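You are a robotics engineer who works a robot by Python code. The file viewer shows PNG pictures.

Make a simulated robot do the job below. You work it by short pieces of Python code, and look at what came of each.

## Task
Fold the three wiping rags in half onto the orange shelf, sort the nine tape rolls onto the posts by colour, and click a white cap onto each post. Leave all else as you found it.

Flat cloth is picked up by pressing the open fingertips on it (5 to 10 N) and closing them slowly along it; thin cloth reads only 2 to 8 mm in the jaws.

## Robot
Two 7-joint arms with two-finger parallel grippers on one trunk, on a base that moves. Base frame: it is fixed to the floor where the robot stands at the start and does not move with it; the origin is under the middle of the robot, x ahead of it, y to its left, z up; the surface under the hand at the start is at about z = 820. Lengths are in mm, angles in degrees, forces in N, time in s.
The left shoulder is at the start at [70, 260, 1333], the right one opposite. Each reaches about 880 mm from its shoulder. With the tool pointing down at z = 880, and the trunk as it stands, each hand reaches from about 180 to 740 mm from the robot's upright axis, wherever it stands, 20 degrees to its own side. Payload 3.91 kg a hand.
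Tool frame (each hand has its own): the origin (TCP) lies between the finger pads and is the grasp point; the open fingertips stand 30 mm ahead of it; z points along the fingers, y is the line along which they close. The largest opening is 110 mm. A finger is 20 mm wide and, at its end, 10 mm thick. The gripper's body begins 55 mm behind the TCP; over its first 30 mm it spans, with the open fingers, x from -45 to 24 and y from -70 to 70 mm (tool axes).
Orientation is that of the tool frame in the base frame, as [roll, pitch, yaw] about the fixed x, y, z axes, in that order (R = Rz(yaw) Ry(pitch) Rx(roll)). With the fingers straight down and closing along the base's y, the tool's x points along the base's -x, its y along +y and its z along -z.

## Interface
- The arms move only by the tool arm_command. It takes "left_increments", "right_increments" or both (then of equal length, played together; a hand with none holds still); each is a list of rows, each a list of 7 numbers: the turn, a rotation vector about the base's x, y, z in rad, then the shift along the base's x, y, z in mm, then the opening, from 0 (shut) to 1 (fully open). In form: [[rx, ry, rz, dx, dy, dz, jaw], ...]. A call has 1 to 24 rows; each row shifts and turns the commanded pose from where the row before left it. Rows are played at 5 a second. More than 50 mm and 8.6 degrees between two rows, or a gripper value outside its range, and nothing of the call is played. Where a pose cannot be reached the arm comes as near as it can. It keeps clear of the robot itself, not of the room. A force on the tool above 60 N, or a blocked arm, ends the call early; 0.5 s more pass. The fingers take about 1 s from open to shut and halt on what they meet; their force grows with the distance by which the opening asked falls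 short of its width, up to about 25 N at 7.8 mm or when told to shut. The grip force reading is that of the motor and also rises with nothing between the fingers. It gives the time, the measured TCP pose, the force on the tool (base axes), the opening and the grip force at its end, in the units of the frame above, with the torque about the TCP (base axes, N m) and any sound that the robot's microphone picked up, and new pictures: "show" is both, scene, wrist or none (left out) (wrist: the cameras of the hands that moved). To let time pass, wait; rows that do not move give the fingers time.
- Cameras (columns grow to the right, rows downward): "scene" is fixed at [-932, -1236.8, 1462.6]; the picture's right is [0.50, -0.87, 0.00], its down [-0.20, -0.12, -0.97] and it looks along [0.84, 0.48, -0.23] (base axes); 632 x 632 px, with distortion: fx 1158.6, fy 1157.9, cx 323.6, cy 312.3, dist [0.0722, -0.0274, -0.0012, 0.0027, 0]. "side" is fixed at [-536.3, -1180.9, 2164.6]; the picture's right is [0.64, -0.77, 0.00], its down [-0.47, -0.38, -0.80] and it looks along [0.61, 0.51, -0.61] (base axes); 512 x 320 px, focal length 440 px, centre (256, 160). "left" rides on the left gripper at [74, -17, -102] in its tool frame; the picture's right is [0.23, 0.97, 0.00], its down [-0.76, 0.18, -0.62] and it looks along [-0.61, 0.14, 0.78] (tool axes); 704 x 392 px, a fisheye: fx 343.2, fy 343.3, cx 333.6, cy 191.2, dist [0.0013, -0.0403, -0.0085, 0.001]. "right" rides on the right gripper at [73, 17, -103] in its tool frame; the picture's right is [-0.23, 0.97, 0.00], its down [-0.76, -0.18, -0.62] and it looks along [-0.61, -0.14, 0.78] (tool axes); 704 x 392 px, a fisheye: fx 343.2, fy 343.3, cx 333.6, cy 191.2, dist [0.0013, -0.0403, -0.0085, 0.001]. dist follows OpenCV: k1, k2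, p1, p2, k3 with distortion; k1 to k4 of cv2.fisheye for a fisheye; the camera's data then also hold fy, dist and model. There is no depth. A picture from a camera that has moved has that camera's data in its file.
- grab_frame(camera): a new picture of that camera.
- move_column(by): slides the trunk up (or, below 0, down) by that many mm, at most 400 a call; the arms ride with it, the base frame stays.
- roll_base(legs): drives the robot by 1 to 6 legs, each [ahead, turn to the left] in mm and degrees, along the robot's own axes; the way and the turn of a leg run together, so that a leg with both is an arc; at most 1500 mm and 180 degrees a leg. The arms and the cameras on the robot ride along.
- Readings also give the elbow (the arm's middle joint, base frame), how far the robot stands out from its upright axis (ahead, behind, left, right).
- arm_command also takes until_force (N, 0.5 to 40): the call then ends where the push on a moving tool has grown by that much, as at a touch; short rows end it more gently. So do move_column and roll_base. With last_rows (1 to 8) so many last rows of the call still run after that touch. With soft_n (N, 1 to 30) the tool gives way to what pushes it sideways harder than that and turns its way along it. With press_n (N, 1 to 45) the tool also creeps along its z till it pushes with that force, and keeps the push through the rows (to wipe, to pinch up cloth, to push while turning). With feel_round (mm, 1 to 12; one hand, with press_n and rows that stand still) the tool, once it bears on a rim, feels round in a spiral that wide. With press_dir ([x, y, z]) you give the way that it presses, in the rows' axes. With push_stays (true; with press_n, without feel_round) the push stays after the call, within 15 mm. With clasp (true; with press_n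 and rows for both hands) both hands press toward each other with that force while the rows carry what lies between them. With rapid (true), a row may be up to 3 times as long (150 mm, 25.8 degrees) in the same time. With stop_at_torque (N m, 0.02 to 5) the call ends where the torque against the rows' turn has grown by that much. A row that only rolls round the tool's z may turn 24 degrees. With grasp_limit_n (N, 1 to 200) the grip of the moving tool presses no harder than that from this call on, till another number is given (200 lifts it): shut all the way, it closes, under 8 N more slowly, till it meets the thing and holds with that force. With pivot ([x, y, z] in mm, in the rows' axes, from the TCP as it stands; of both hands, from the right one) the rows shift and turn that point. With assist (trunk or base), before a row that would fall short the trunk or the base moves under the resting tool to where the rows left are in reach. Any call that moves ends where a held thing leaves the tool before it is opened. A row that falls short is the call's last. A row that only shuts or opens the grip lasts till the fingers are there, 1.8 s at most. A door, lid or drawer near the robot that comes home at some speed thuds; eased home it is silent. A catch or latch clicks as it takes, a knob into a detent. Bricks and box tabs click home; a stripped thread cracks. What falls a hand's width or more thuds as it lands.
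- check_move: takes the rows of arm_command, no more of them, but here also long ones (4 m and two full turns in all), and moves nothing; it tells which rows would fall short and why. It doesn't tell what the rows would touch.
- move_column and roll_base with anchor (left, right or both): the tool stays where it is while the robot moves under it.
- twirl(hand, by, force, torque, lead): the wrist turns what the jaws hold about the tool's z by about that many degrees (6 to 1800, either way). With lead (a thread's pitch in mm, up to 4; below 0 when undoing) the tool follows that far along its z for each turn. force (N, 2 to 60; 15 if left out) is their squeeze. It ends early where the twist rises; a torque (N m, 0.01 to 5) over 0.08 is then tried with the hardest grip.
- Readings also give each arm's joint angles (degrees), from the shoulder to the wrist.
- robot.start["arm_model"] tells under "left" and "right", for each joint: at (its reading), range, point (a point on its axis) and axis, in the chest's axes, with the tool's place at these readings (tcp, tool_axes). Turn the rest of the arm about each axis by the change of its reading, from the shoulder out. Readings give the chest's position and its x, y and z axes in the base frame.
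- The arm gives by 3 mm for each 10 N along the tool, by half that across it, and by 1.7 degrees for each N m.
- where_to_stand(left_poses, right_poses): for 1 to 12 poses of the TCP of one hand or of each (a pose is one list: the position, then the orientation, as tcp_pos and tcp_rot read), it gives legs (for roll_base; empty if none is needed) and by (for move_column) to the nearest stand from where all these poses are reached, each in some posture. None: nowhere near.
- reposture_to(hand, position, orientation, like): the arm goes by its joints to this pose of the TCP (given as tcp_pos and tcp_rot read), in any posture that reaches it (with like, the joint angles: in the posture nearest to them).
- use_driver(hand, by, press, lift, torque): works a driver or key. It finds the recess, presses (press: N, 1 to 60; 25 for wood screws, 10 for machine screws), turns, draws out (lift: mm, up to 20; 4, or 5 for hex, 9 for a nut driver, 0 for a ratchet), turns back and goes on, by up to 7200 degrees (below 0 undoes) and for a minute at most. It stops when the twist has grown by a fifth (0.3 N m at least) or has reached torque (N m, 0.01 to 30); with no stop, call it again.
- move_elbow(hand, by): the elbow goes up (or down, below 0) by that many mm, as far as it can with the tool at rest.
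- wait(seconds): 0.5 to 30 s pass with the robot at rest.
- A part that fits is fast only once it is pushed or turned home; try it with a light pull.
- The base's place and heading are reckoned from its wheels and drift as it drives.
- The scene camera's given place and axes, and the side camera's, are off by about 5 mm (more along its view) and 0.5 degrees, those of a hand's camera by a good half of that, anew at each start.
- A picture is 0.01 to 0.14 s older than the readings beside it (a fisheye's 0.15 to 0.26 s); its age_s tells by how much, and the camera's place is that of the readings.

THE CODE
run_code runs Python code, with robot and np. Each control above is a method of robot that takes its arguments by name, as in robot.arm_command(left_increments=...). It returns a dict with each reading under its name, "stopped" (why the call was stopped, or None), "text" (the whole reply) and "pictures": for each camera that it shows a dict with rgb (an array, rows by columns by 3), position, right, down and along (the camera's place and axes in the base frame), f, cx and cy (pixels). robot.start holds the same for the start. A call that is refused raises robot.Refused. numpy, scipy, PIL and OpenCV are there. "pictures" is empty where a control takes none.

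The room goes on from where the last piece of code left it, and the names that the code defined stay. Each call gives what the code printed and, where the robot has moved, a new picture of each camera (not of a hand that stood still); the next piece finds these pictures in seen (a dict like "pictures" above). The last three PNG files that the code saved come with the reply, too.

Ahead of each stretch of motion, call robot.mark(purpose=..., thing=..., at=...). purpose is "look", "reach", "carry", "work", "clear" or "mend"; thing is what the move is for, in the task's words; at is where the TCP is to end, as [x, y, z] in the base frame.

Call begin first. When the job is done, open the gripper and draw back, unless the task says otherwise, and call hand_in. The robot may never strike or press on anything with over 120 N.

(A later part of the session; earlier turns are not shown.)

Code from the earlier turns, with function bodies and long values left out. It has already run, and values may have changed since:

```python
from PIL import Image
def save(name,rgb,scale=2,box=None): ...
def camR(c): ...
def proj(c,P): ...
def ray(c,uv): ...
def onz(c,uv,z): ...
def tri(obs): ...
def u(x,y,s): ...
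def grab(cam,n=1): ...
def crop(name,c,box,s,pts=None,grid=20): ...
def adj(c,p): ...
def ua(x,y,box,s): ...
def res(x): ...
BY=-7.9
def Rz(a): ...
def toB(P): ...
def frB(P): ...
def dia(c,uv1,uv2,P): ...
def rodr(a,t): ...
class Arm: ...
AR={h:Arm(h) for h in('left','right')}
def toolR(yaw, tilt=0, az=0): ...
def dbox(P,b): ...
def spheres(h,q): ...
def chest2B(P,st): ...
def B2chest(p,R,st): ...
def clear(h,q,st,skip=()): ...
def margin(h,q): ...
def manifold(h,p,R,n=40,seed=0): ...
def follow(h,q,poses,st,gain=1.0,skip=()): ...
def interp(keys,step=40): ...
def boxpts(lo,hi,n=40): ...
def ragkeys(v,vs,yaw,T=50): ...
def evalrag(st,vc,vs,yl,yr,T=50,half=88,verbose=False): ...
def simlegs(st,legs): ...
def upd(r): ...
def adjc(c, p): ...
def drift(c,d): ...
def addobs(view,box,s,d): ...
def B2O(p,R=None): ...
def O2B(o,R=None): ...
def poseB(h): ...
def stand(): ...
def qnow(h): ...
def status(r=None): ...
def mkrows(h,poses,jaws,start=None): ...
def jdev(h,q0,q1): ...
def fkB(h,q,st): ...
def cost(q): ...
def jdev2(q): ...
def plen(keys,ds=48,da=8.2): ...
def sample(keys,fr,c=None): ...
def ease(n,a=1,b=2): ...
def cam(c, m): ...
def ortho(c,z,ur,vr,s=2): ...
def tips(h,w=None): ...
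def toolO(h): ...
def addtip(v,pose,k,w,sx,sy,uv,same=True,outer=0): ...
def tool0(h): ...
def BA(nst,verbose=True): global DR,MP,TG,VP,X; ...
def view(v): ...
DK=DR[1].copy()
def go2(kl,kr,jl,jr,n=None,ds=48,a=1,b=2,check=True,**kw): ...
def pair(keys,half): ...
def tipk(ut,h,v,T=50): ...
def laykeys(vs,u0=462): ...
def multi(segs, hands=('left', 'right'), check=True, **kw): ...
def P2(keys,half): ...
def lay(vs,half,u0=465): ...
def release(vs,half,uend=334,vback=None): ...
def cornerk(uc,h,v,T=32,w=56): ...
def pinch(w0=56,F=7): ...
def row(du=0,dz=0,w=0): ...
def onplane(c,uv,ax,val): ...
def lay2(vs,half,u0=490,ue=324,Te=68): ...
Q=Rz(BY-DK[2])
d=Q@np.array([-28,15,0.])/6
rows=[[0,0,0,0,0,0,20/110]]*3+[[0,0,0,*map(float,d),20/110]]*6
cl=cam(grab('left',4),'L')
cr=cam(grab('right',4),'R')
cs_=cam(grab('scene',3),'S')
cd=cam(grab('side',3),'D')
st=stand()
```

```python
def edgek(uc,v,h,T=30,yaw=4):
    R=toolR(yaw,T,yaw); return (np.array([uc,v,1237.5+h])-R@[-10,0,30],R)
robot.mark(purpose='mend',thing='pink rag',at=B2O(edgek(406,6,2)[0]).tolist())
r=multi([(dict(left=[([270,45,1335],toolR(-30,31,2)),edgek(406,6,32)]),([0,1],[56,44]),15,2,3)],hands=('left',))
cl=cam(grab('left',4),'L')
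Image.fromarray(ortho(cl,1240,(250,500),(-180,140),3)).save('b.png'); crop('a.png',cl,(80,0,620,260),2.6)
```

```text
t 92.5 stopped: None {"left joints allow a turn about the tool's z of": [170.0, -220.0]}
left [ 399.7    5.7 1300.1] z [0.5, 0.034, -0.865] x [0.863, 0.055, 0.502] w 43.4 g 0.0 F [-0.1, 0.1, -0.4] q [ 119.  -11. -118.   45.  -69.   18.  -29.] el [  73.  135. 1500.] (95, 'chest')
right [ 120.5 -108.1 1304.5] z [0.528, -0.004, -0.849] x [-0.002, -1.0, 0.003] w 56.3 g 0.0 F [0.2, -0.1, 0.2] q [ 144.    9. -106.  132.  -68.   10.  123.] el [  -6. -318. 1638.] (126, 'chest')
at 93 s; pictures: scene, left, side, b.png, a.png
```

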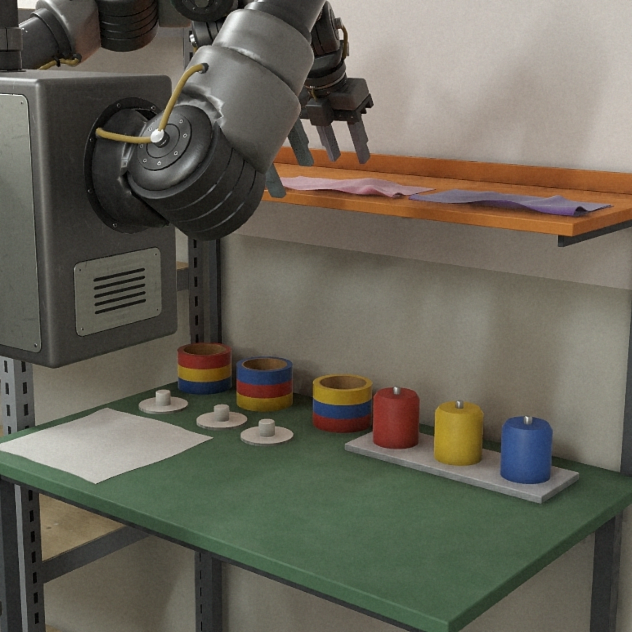

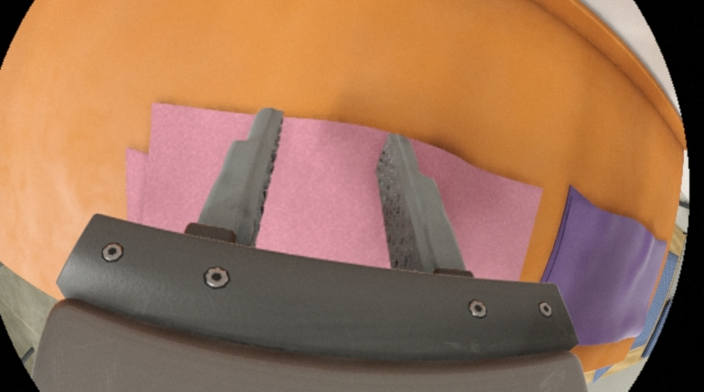

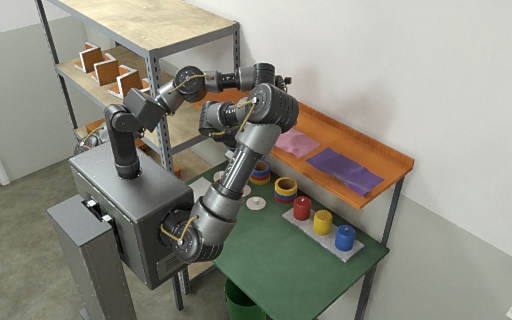

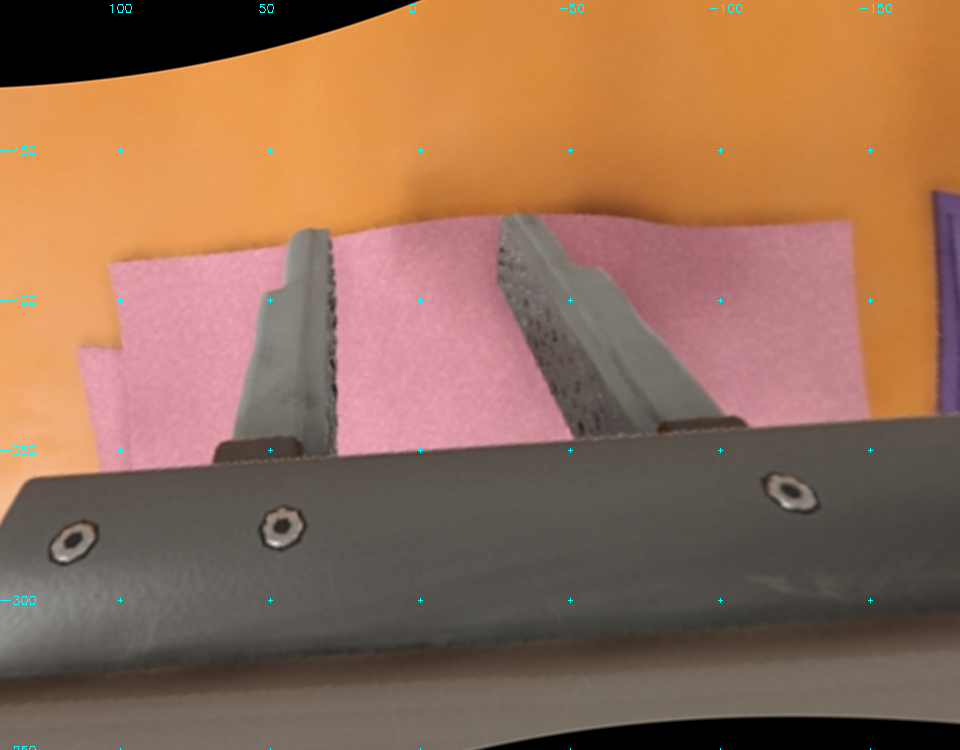

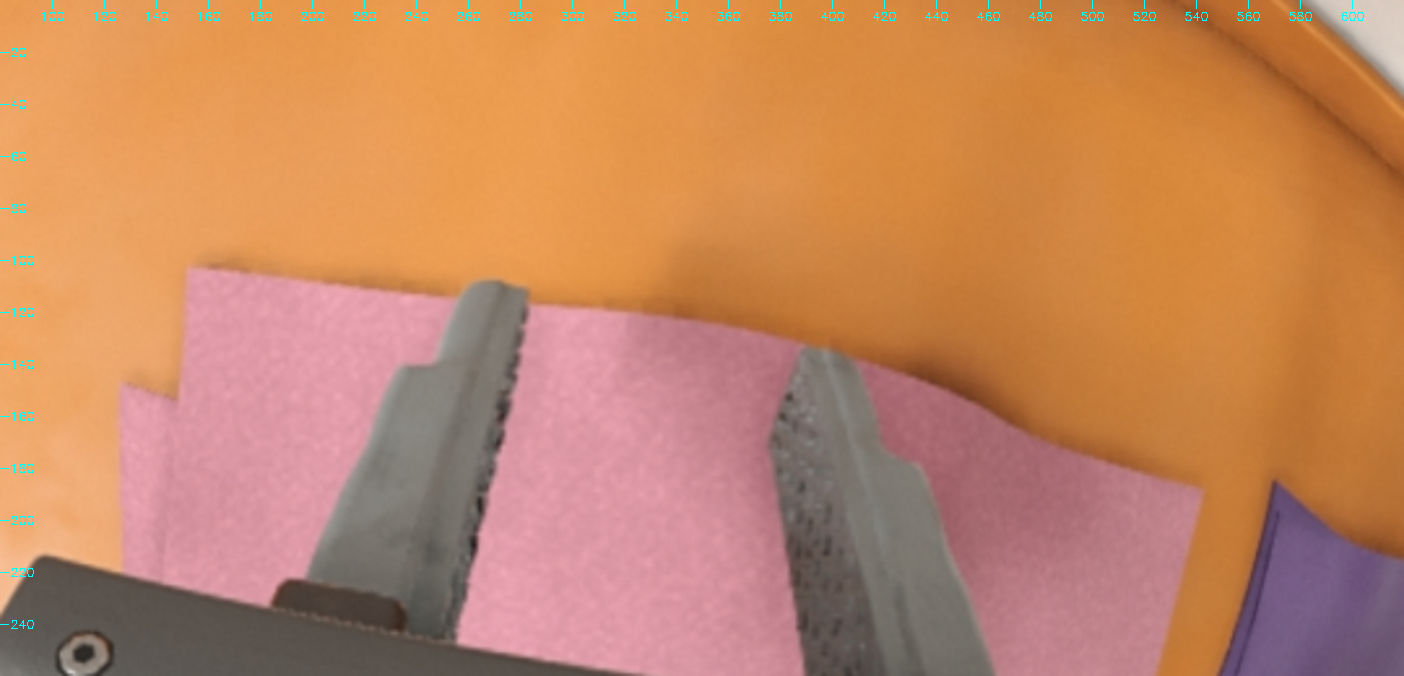

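```python
r=multi([(dict(left=[edgek(410,8,2.5)]),44,4,0,2)],hands=('left',))
rows=[[0,0,0,0,0,0,44/110]]*3+[[0,0,0,0,0,0,w/110] for w in (38,32,26,20,14,9)]
status(robot.arm_command(left_increments=rows,press_n=5.5,press_dir=[0,0,-1]))
status(robot.arm_command(left_increments=[[0,0,0,0,0,2.5,0],[0,0,0,0,0,0,0],[0,0,0,0,0,0,0]]))
cl=cam(grab('left',4),'L'); cs_=cam(grab('scene',3),'S'); crop('c.png',cs_,(260,130,480,220),6)
Image.fromarray(ortho(cl,1240,(250,500),(-180,140),3)).save('b.png')
```

```text
t 93.6 stopped: None {"left joints allow a turn about the tool's z of": [170.0, -220.0]}
left [ 403.7    7.4 1271.5] z [0.494, 0.033, -0.869] x [0.866, 0.065, 0.495] w 43.4 g 0.1 F [-0.1, 0.5, 1.5] q [ 116.  -10. -118.   47.  -68.   15.  -28.] el [  81.  141. 1485.] (71, 'shelf', 14)
right [ 120.4 -108.1 1304.6] z [0.528, -0.004, -0.849] x [-0.002, -1.0, 0.003] w 56.3 g 0.0 F [0.4, -0.4, 0.4] q [ 144.    9. -106.  132.  -68.   10.  123.] el [  -6. -318. 1638.] (126, 'chest')
t 97.0 stopped: None {'left_mean force': [0.18, 0.15, 5.03], 'right_mean force': [0.25, -0.46, 0.36], "left joints allow a turn about the tool's z of": [170.0, -220.0]}
left [ 402.9    7.3 1271.3] z [0.499, 0.035, -0.866] x [0.864, 0.066, 0.5] w 8.4 g 2.0 F [-0.6, -0.1, 5.3] q [ 116.  -10. -118.   47.  -68.   15.  -27.] el [  81.  142. 1485.] (70, 'shelf', 14)
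right [ 119.7 -108.2 1304.7] z [0.53, -0.004, -0.848] x [-0.002, -1.0, 0.003] w 56.3 g 0.2 F [0.2, -0.4, 0.4] q [ 144.    9. -106.  132.  -68.   10.  123.] el [  -6. -318. 1638.] (126, 'chest')
t 97.7 stopped: None {'left_mean force': [-0.56, 0.04, 2.2], 'right_mean force': [0.08, -0.58, 0.3], "left joints allow a turn about the tool's z of": [170.0, -220.0]}
left [ 403.3    7.6 1271.4] z [0.499, 0.035, -0.866] x [0.864, 0.066, 0.5] w 2.5 g 15.0 F [-0.3, 0.1, 1.9] q [ 116.  -10. -117.   47.  -68.   15.  -27.] el [  81.  143. 1486.] (70, 'shelf', 14)
right [ 120.  -108.1 1304.7] z [0.528, -0.004, -0.849] x [-0.002, -1.0, 0.003] w 56.3 g 0.1 F [0.1, -0.6, 0.5] q [ 144.    9. -106.  132.  -68.   10.  123.] el [  -6. -318. 1638.] (126, 'chest')
at 98 s; pictures: scene, left, side, c.png, b.png
```

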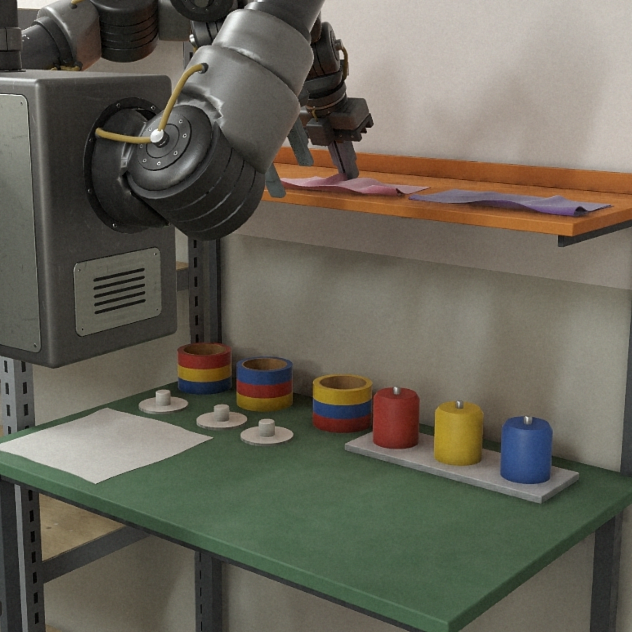

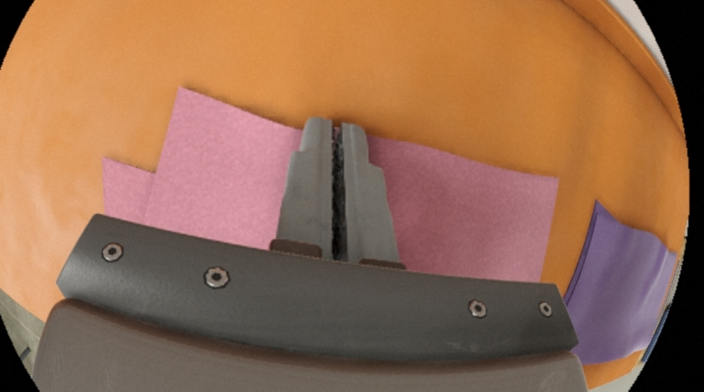

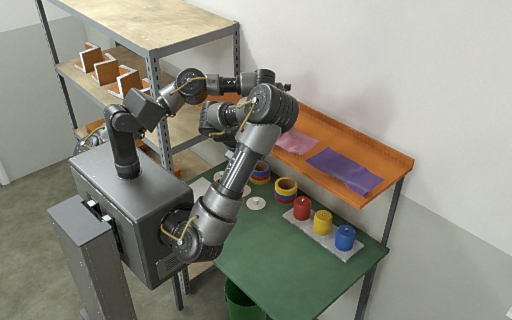

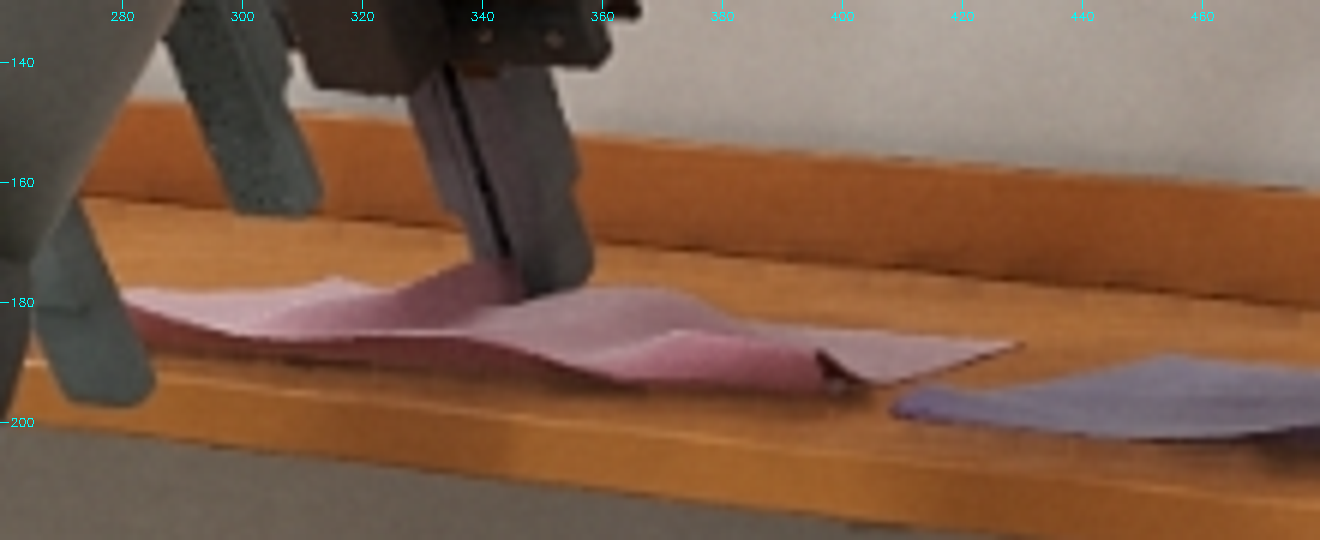

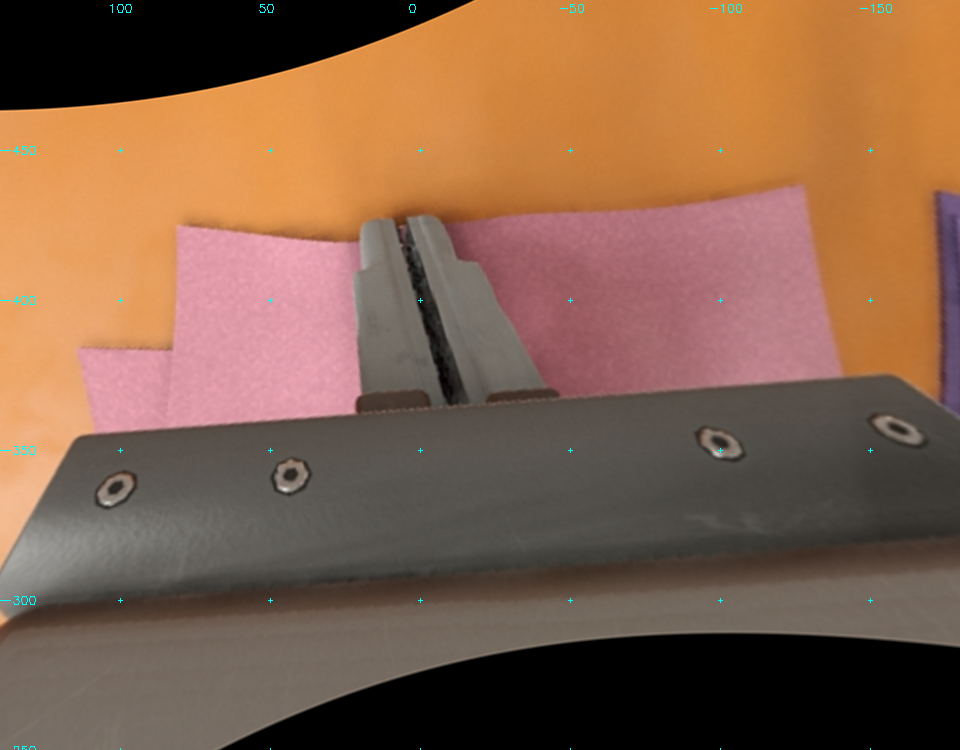

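```python
r=multi([(dict(left=[edgek(402,9,28,36),edgek(378,11,66,48),edgek(342,13,94,60),edgek(298,15,104,68)]),0,12,2,2)],hands=('left',))
cl=cam(grab('left',4),'L'); cr=cam(grab('right',3),'R'); cs_=cam(grab('scene',3),'S'); crop('c.png',cs_,(240,70,480,220),5.5)
Image.fromarray(np.hstack([ortho(c,1240,(250,500),(-180,140),2) for c in (cl,cr)])).save('b.png')
```

```text
t 100.5 stopped: None {"left joints allow a turn about the tool's z of": [200.0, -140.0]}
left [ 274.2   13.5 1361.7] z [0.924, 0.065, -0.376] x [0.376, 0.022, 0.927] w 2.5 g 15.0 F [-0.4, 0.3, -1.5] q [ 141.   -5. -120.  111.  -70.  -26.   26.] el [  -6.  172. 1614.] (96, 'chest')
right [ 120.2 -108.5 1304.3] z [0.528, -0.004, -0.849] x [-0.002, -1.0, 0.003] w 56.3 g 0.0 F [0.2, -0.2, 0.2] q [ 144.    9. -106.  132.  -68.   10.  123.] el [  -6. -318. 1638.] (126, 'chest')
at 101 s; pictures: scene, left, side, c.png, b.png
```

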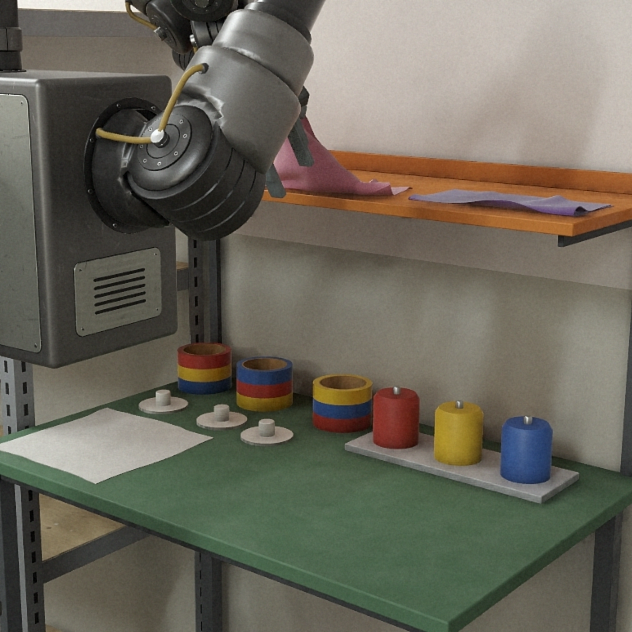

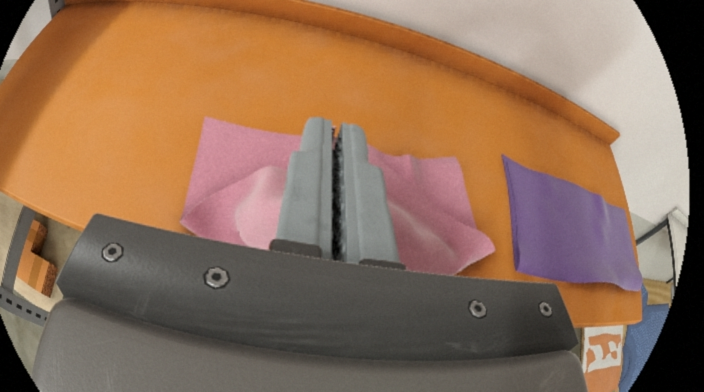

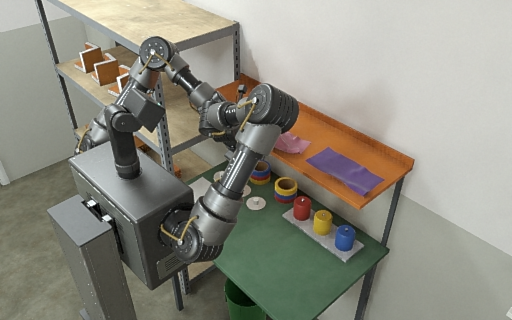

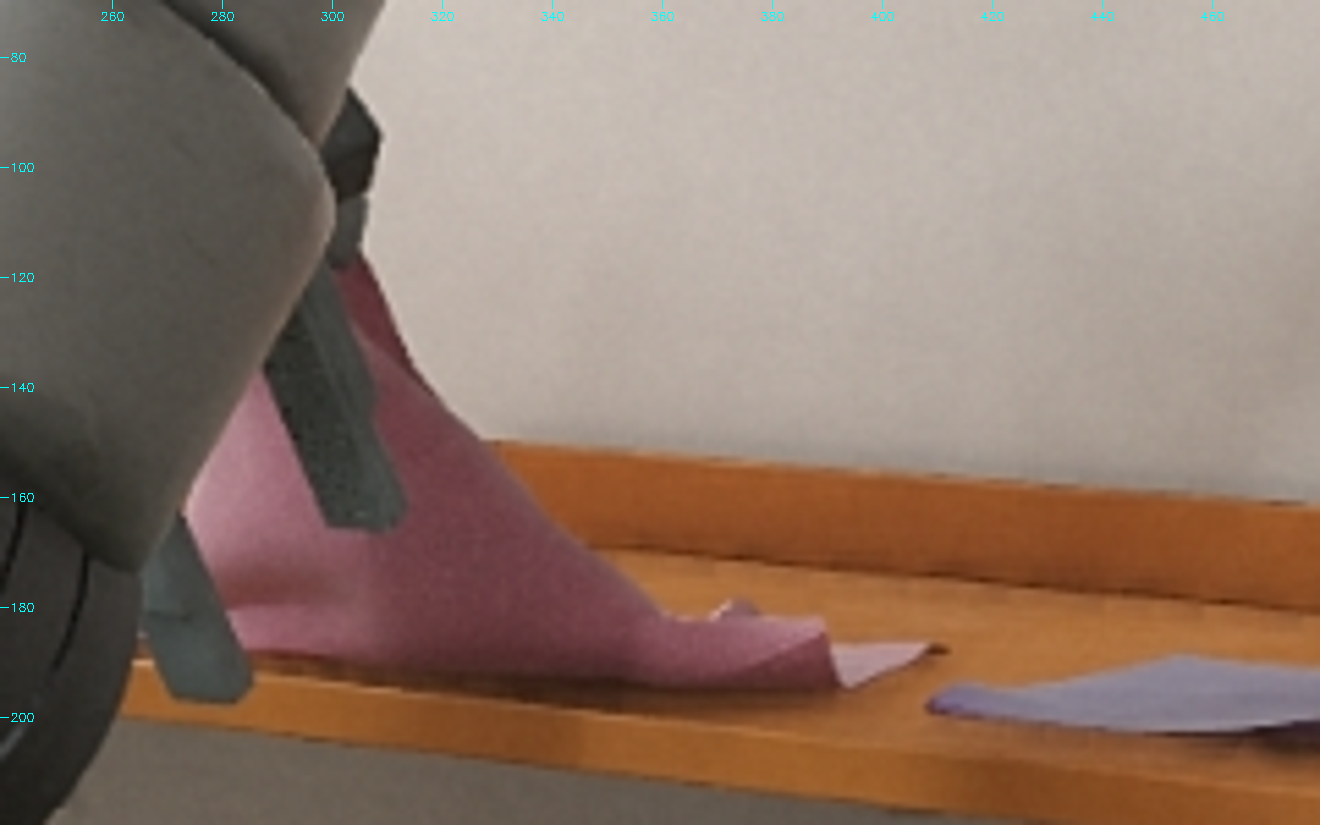

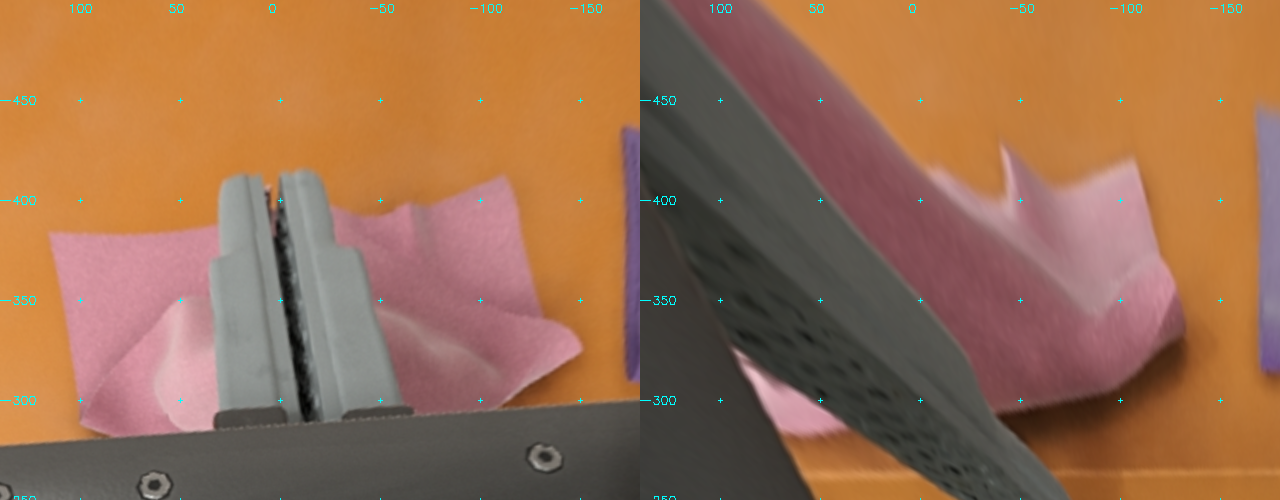

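```python
r=multi([(dict(left=[edgek(282,20,92,68)]),0,3,1,1),(dict(left=[edgek(318,25,86,58),edgek(352,29,62,46),edgek(373,31,32,36),edgek(377,31,9,30)]),0,8,1,2)],hands=('left',))
cl=cam(grab('left',4),'L'); cr=cam(grab('right',3),'R'); cs_=cam(grab('scene',3),'S'); crop('c.png',cs_,(240,120,480,220),5.5)
Image.fromarray(np.hstack([ortho(c,1240,(250,500),(-180,140),2) for c in (cl,cr)])).save('b.png')
```

```text
t 103.5 stopped: None {"left joints allow a turn about the tool's z of": [170.0, -200.0]}
left [ 370.9   30.5 1277. ] z [0.499, 0.037, -0.866] x [0.864, 0.062, 0.5] w 2.5 g 15.4 F [0.0, -0.5, -0.2] q [ 124.   -4. -124.   68.  -60.   16.  -14.] el [  64.  184. 1532.] (76, 'shelf', 16)
right [ 120.4 -107.7 1304.6] z [0.528, -0.006, -0.849] x [-0.002, -1.0, 0.005] w 56.3 g 0.1 F [-0.1, -0.1, 0.0] q [ 144.    9. -106.  132.  -68.   10.  123.] el [  -6. -318. 1638.] (126, 'chest')
at 104 s; pictures: scene, left, side, c.png, b.png
```

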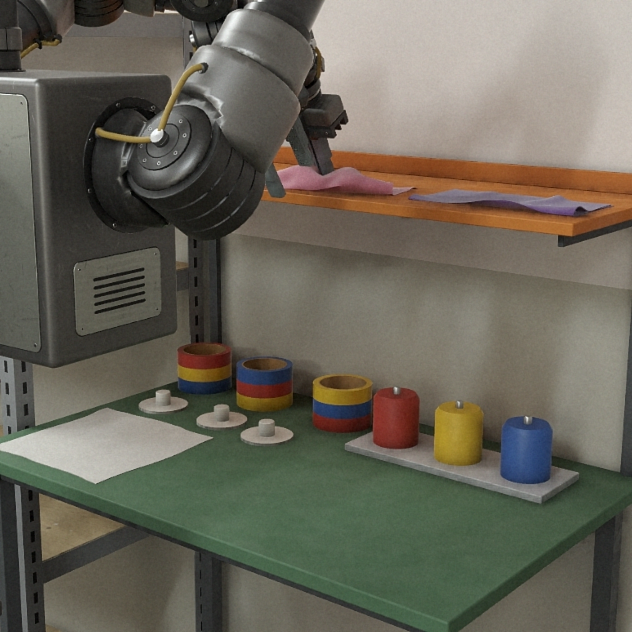

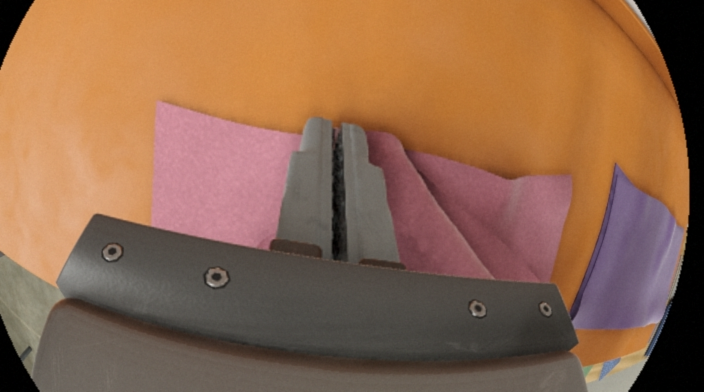

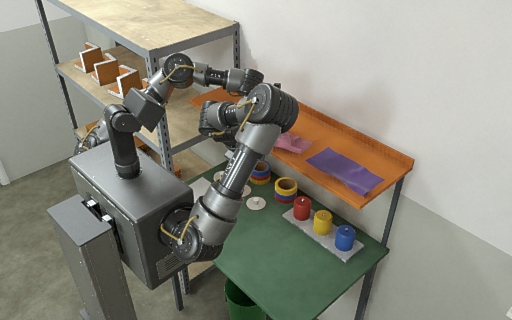

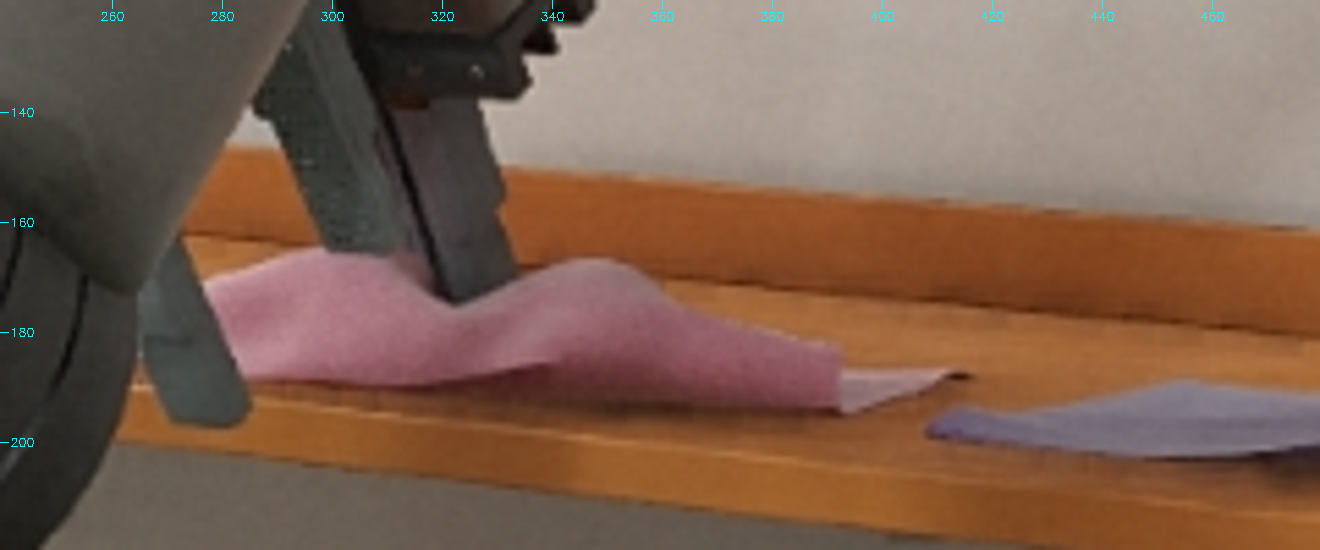

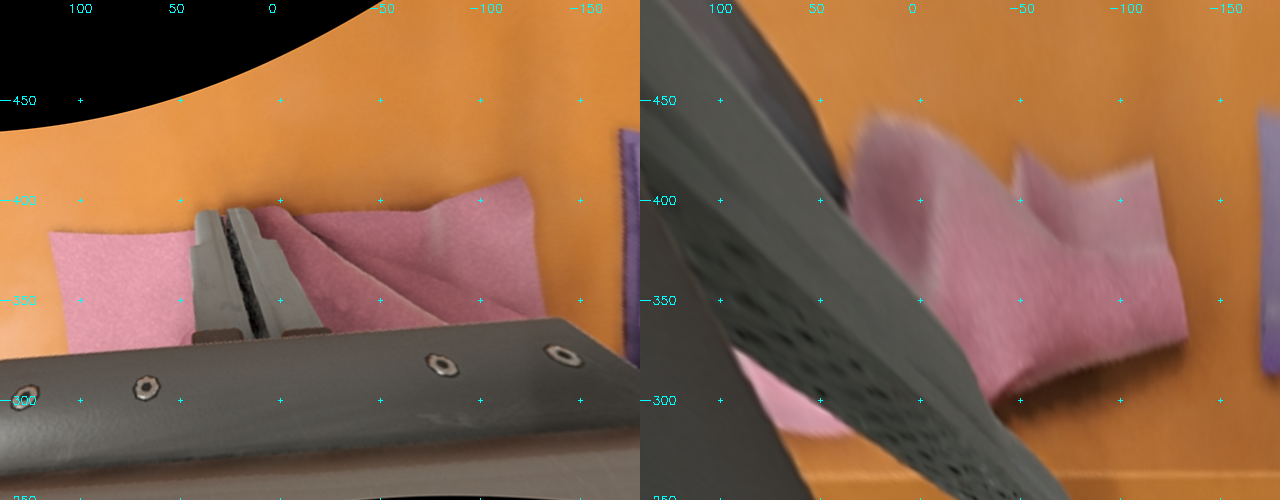

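```python
def armgap(ql,qr):
    A,B=spheres('left',ql),spheres('right',qr); d=np.linalg.norm(A[:,None,:3]-B[None,:,:3],axis=2)-A[:,3][:,None]-B[:,3][None]
    return round(d.min()),np.unravel_index(d.argmin(),d.shape)
st=stand()
KL=[edgek(350,28,62,44),edgek(296,22,102,60),edgek(235,20,88,64),edgek(192,20,40,60)]
KR=[([250,-135,1330],toolR(-90,30)),cornerk(372,45,-60,28,20),cornerk(372,5,-22,28,20)]
ll=follow('left',qnow('left'),interp([poseB('left')]+KL),st); print(all(l[1] for l in ll),min(l[2] for l in ll),ll[-1][0],min(armgap(l[0],qnow('right')) for l in ll))
lr=follow('right',qnow('right'),interp([poseB('right')]+KR+[cornerk(445,3,-22,40,20)]),st); print(all(l[1] for l in lr),min(l[2] for l in lr),lr[-1][0],[armgap(ll[-1][0],l[0])[0] for l in lr])
for h,v,q in(('left',85,[125,5,-120,70,-75,10,-100]),('right',-95,[125,5,-120,70,-75,10,90])):
    lg=follow(h,np.array(q,float),[(np.array([330,v,1269]),toolR(-90))]*6,st); print(lg[-1])
print(robot.check_move(left_increments=mkrows('left',KL,[0]*4))['text'])
```

```text
True (76, 'shelf', 16) [ 144.4  -10.8 -115.7  130.9  -75.3  -19.2   51.1] (-11, (np.int64(10), np.int64(11)))
True (41, 'shelf', 16) [ 115.   -10.8 -119.8   46.3  -61.8    6.1   64.7] [4, 15, 18, 35, 59, 67, 85, 100, 101, 83, 67, 73, 81]
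(array([ 123.7,   -9.3, -144.7,   51. ,  -61.2,   62.3, -122.7]), True, (84, 'shelf', 14))
(array([ 123. ,   -9.8, -140.2,   50.1,  -67.3,   59.7,   59.7]), True, (84, 'shelf', 14))
every row is in reach
at 104 s; pictures: scene, side
```

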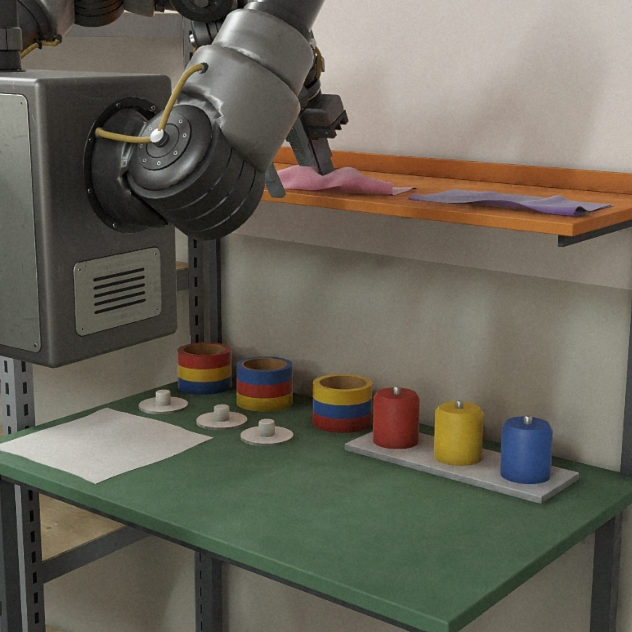

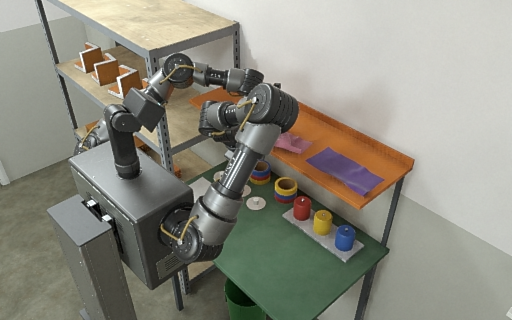

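```python
def simpair(segs,st):
    cur={h:poseB(h) for h in AR}; q={h:qnow(h) for h in AR}; out=[]
    for ks,j,n,a,b in segs:
        L={}
        for h in AR:
            k=[cur[h]]+[(np.array(p,float),R) for p,R in ks[h]]; L[h]=follow(h,q[h],sample(k,ease(n,a,b)),st); cur[h]=k[-1]; q[h]=L[h][-1][0]
        out+=[(armgap(a_[0],b_[0])[0],a_[1] and b_[1],min(a_[2],b_[2])) for a_,b_ in zip(L['left'],L['right'])]
    return [o[0] for o in out],all(o[1] for o in out),min(o[2] for o in out)
segs=[(dict(left=KL,right=[([150,-160,1325],toolR(-90,32)),([290,-165,1335],toolR(-90,30))]),dict(left=0,right=([0,1],[56,20])),13,2,2),
      (dict(left=KL[-1:],right=[cornerk(372,42,-70,28,20),cornerk(374,25,-25,28,20),cornerk(374,3.5,-22,28,20)]),dict(left=0,right=20),9,1,3)]
print(simpair(segs,st))
robot.mark(purpose='mend',thing='pink rag',at=B2O(KL[-1][0]).tolist())
r=multi(segs)
cl=cam(grab('left',3),'L'); cr=cam(grab('right',3),'R'); cs_=cam(grab('scene',3),'S'); crop('c.png',cs_,(200,100,480,280),5)
Image.fromarray(np.hstack([ortho(c,1240,(200,500),(-180,140),2) for c in (cl,cr)])).save('b.png')
```

```text
([90, 90, 92, 94, 78, 62, 53, 51, 55, 61, 80, 97, 106, 105, 107, 113, 113, 106, 89, 78, 72, 69], True, (59, 'shelf', 16))
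t 108.4 stopped: None {"left joints allow a turn about the tool's z of": [220.0, -120.0], "right joints allow a turn about the tool's z of": [110.0, -260.0]}
left [ 170.6   18.7 1301.1] z [0.867, 0.057, -0.495] x [0.494, 0.034, 0.869] w 2.5 g 14.9 F [-0.1, 0.3, -1.3] q [ 148.  -12. -119.  131.  -70.  -20.   52.] el [ -47.  123. 1634.] (76, 'chest')
right [ 378.1  -22.9 1276.9] z [0.473, 0.001, -0.881] x [-0.0, -1.0, -0.002] w 20.2 g 0.0 F [0.7, -0.8, 1.4] q [ 122.  -10. -124.   58.  -63.   20.   74.] el [  82. -196. 1516.] (59, 'shelf', 16)
at 108 s; pictures: scene, right, left, side, c.png, b.png
```

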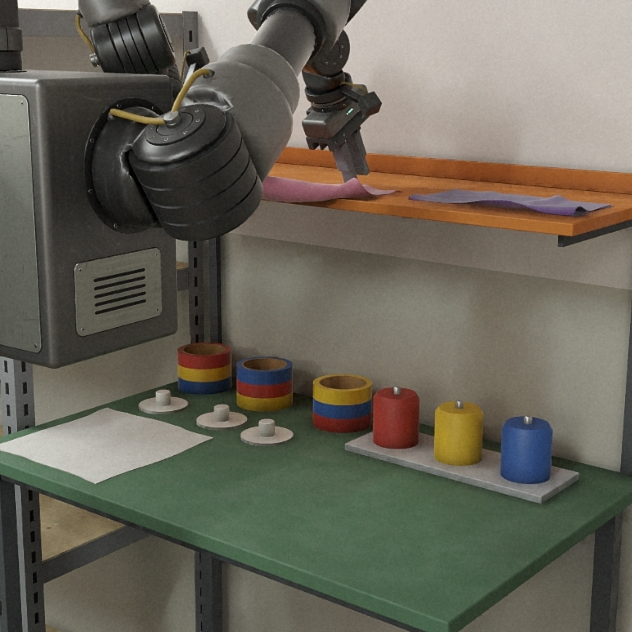

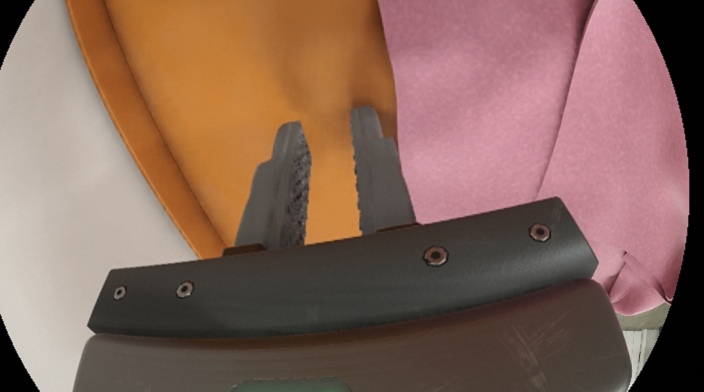

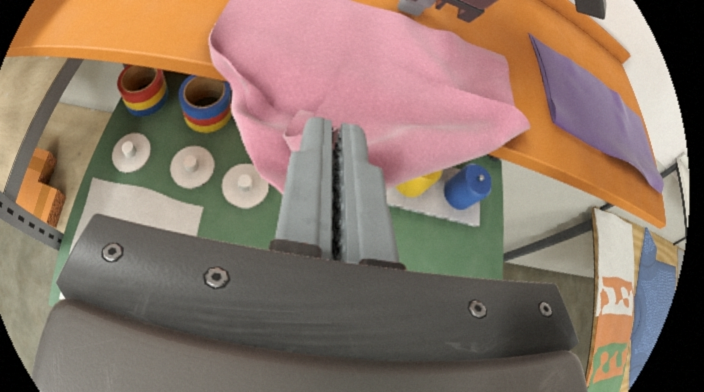

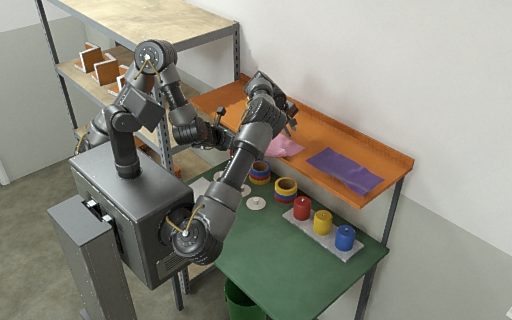

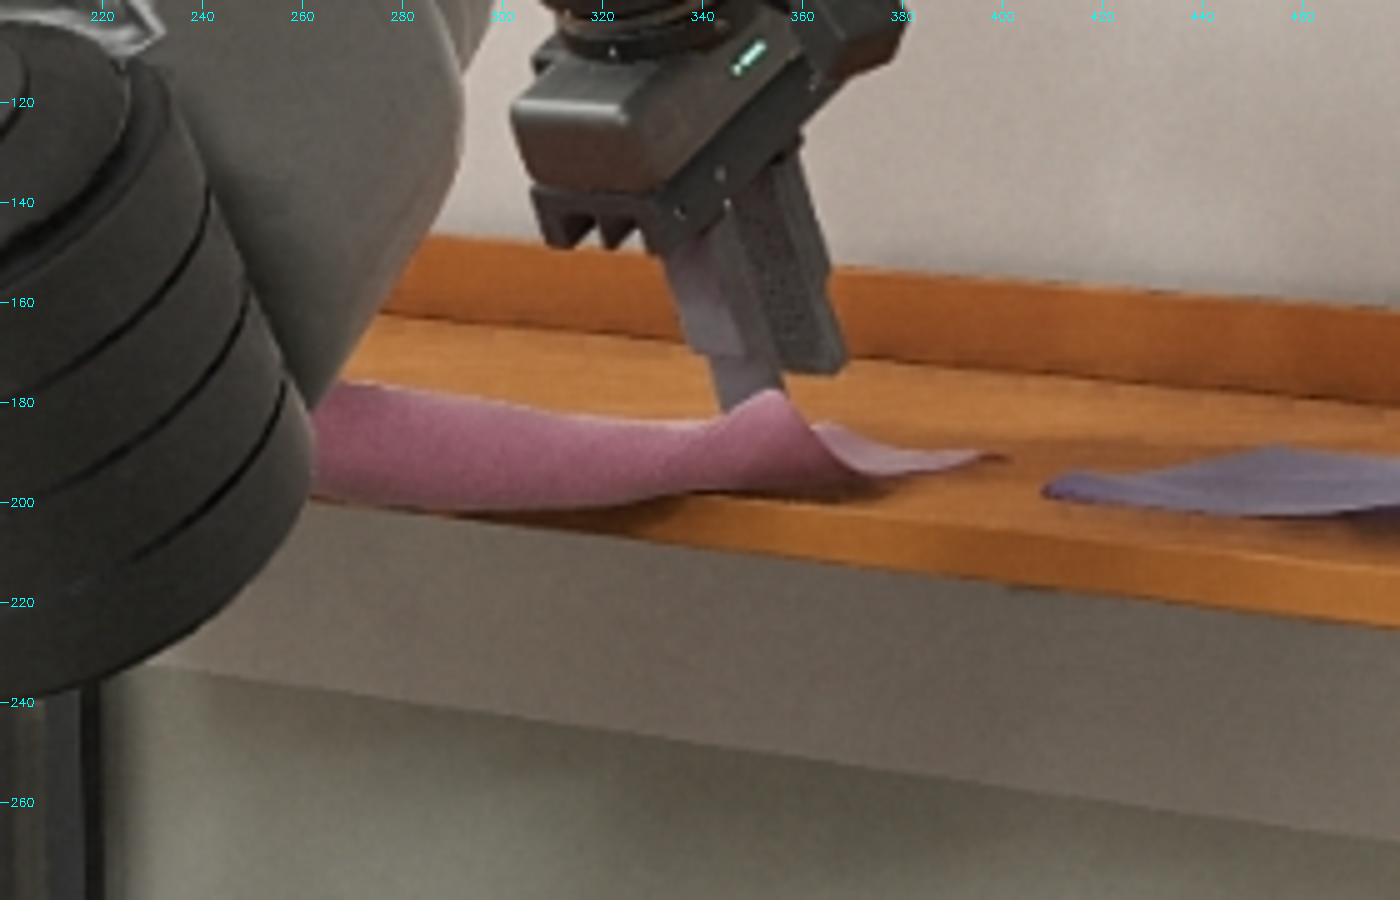

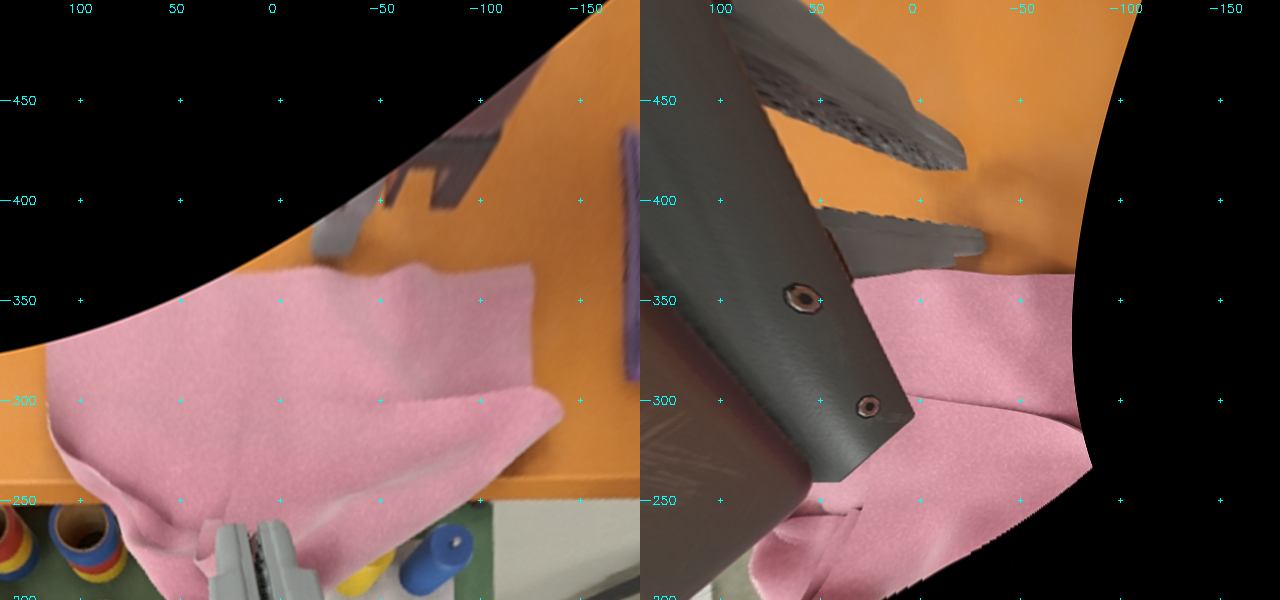

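```python
r=multi([(dict(right=[cornerk(366,16,-14,28,20),cornerk(346,14,-8,28,20),cornerk(344,3.5,-8,28,20)]),20,4,0,1)],hands=('right',))
status(robot.arm_command(right_increments=[[0,0,0,0,0,0,20/110]]*3,press_n=6,press_dir=[0,0,-1],push_stays=True))
r=multi([(dict(left=[edgek(190,24,5,56)]),0,3,1,1),(dict(left=[edgek(180,30,0,56)]),30,2,0,0),(dict(left=[edgek(150,70,40,50,-10),edgek(150,110,60,40,-30)]),([0,1],[30,56]),6,1,2)],hands=('left',))
cl=cam(grab('left',3),'L'); cr=cam(grab('right',3),'R'); cs_=cam(grab('scene',3),'S'); crop('c.png',cs_,(200,100,480,320),4.5)
```

```text
t 109.6 stopped: None {"right joints allow a turn about the tool's z of": [100.0, -270.0]}
left [ 170.6   18.5 1301.1] z [0.867, 0.057, -0.495] x [0.494, 0.034, 0.869] w 2.5 g 15.1 F [-0.2, 0.2, -1.1] q [ 148.  -12. -119.  131.  -70.  -20.   52.] el [ -47.  123. 1634.] (76, 'chest')
right [ 347.5   -7.9 1278.4] z [0.468, -0.001, -0.884] x [0.001, -1.0, 0.002] w 19.9 g 0.0 F [0.7, -0.9, 2.9] q [ 124.   -9. -120.   65.  -65.   18.   78.] el [  77. -197. 1527.] (61, 'shelf', 16)
t 110.4 stopped: None {'left_mean force': [-0.16, 0.14, -1.24], 'right_mean force': [0.84, -0.89, 4.67], 'right_still pressing with': 6, "right joints allow a turn about the tool's z of": [100.0, -270.0]}
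left [ 170.4   18.7 1301. ] z [0.867, 0.057, -0.495] x [0.494, 0.034, 0.869] w 2.5 g 15.5 F [-0.1, 0.2, -1.4] q [ 148.  -12. -119.  131.  -70.  -20.   52.] el [ -47.  123. 1634.] (76, 'chest')
right [ 347.1   -7.8 1278.3] z [0.468, -0.001, -0.884] x [0.001, -1.0, 0.002] w 19.9 g 0.1 F [0.8, -0.5, 5.1] q [ 124.   -9. -120.   65.  -65.   18.   78.] el [  77. -198. 1527.] (61, 'shelf', 16)
t 113.7 stopped: None {'right_still pressing with': 6, "left joints allow a turn about the tool's z of": [150.0, -190.0]}
left [ 140.1  115.8 1326.9] z [0.554, -0.315, -0.771] x [0.668, -0.384, 0.637] w 56.3 g 0.1 F [0.4, 0.2, -0.7] q [ 142.   34. -111.  135.  -52.   -0.  -18.] el [ -59.  421. 1589.] (124, 'racktop', 5)
right [ 346.4   -6.9 1278.2] z [0.468, 0.001, -0.884] x [0.001, -1.0, 0.0] w 19.9 g 0.0 F [0.0, -0.7, 6.4] q [ 124.   -9. -120.   65.  -65.   18.   79.] el [  78. -198. 1527.] (61, 'shelf', 16)
at 116 s; pictures: scene, right, left, side, c.png
```

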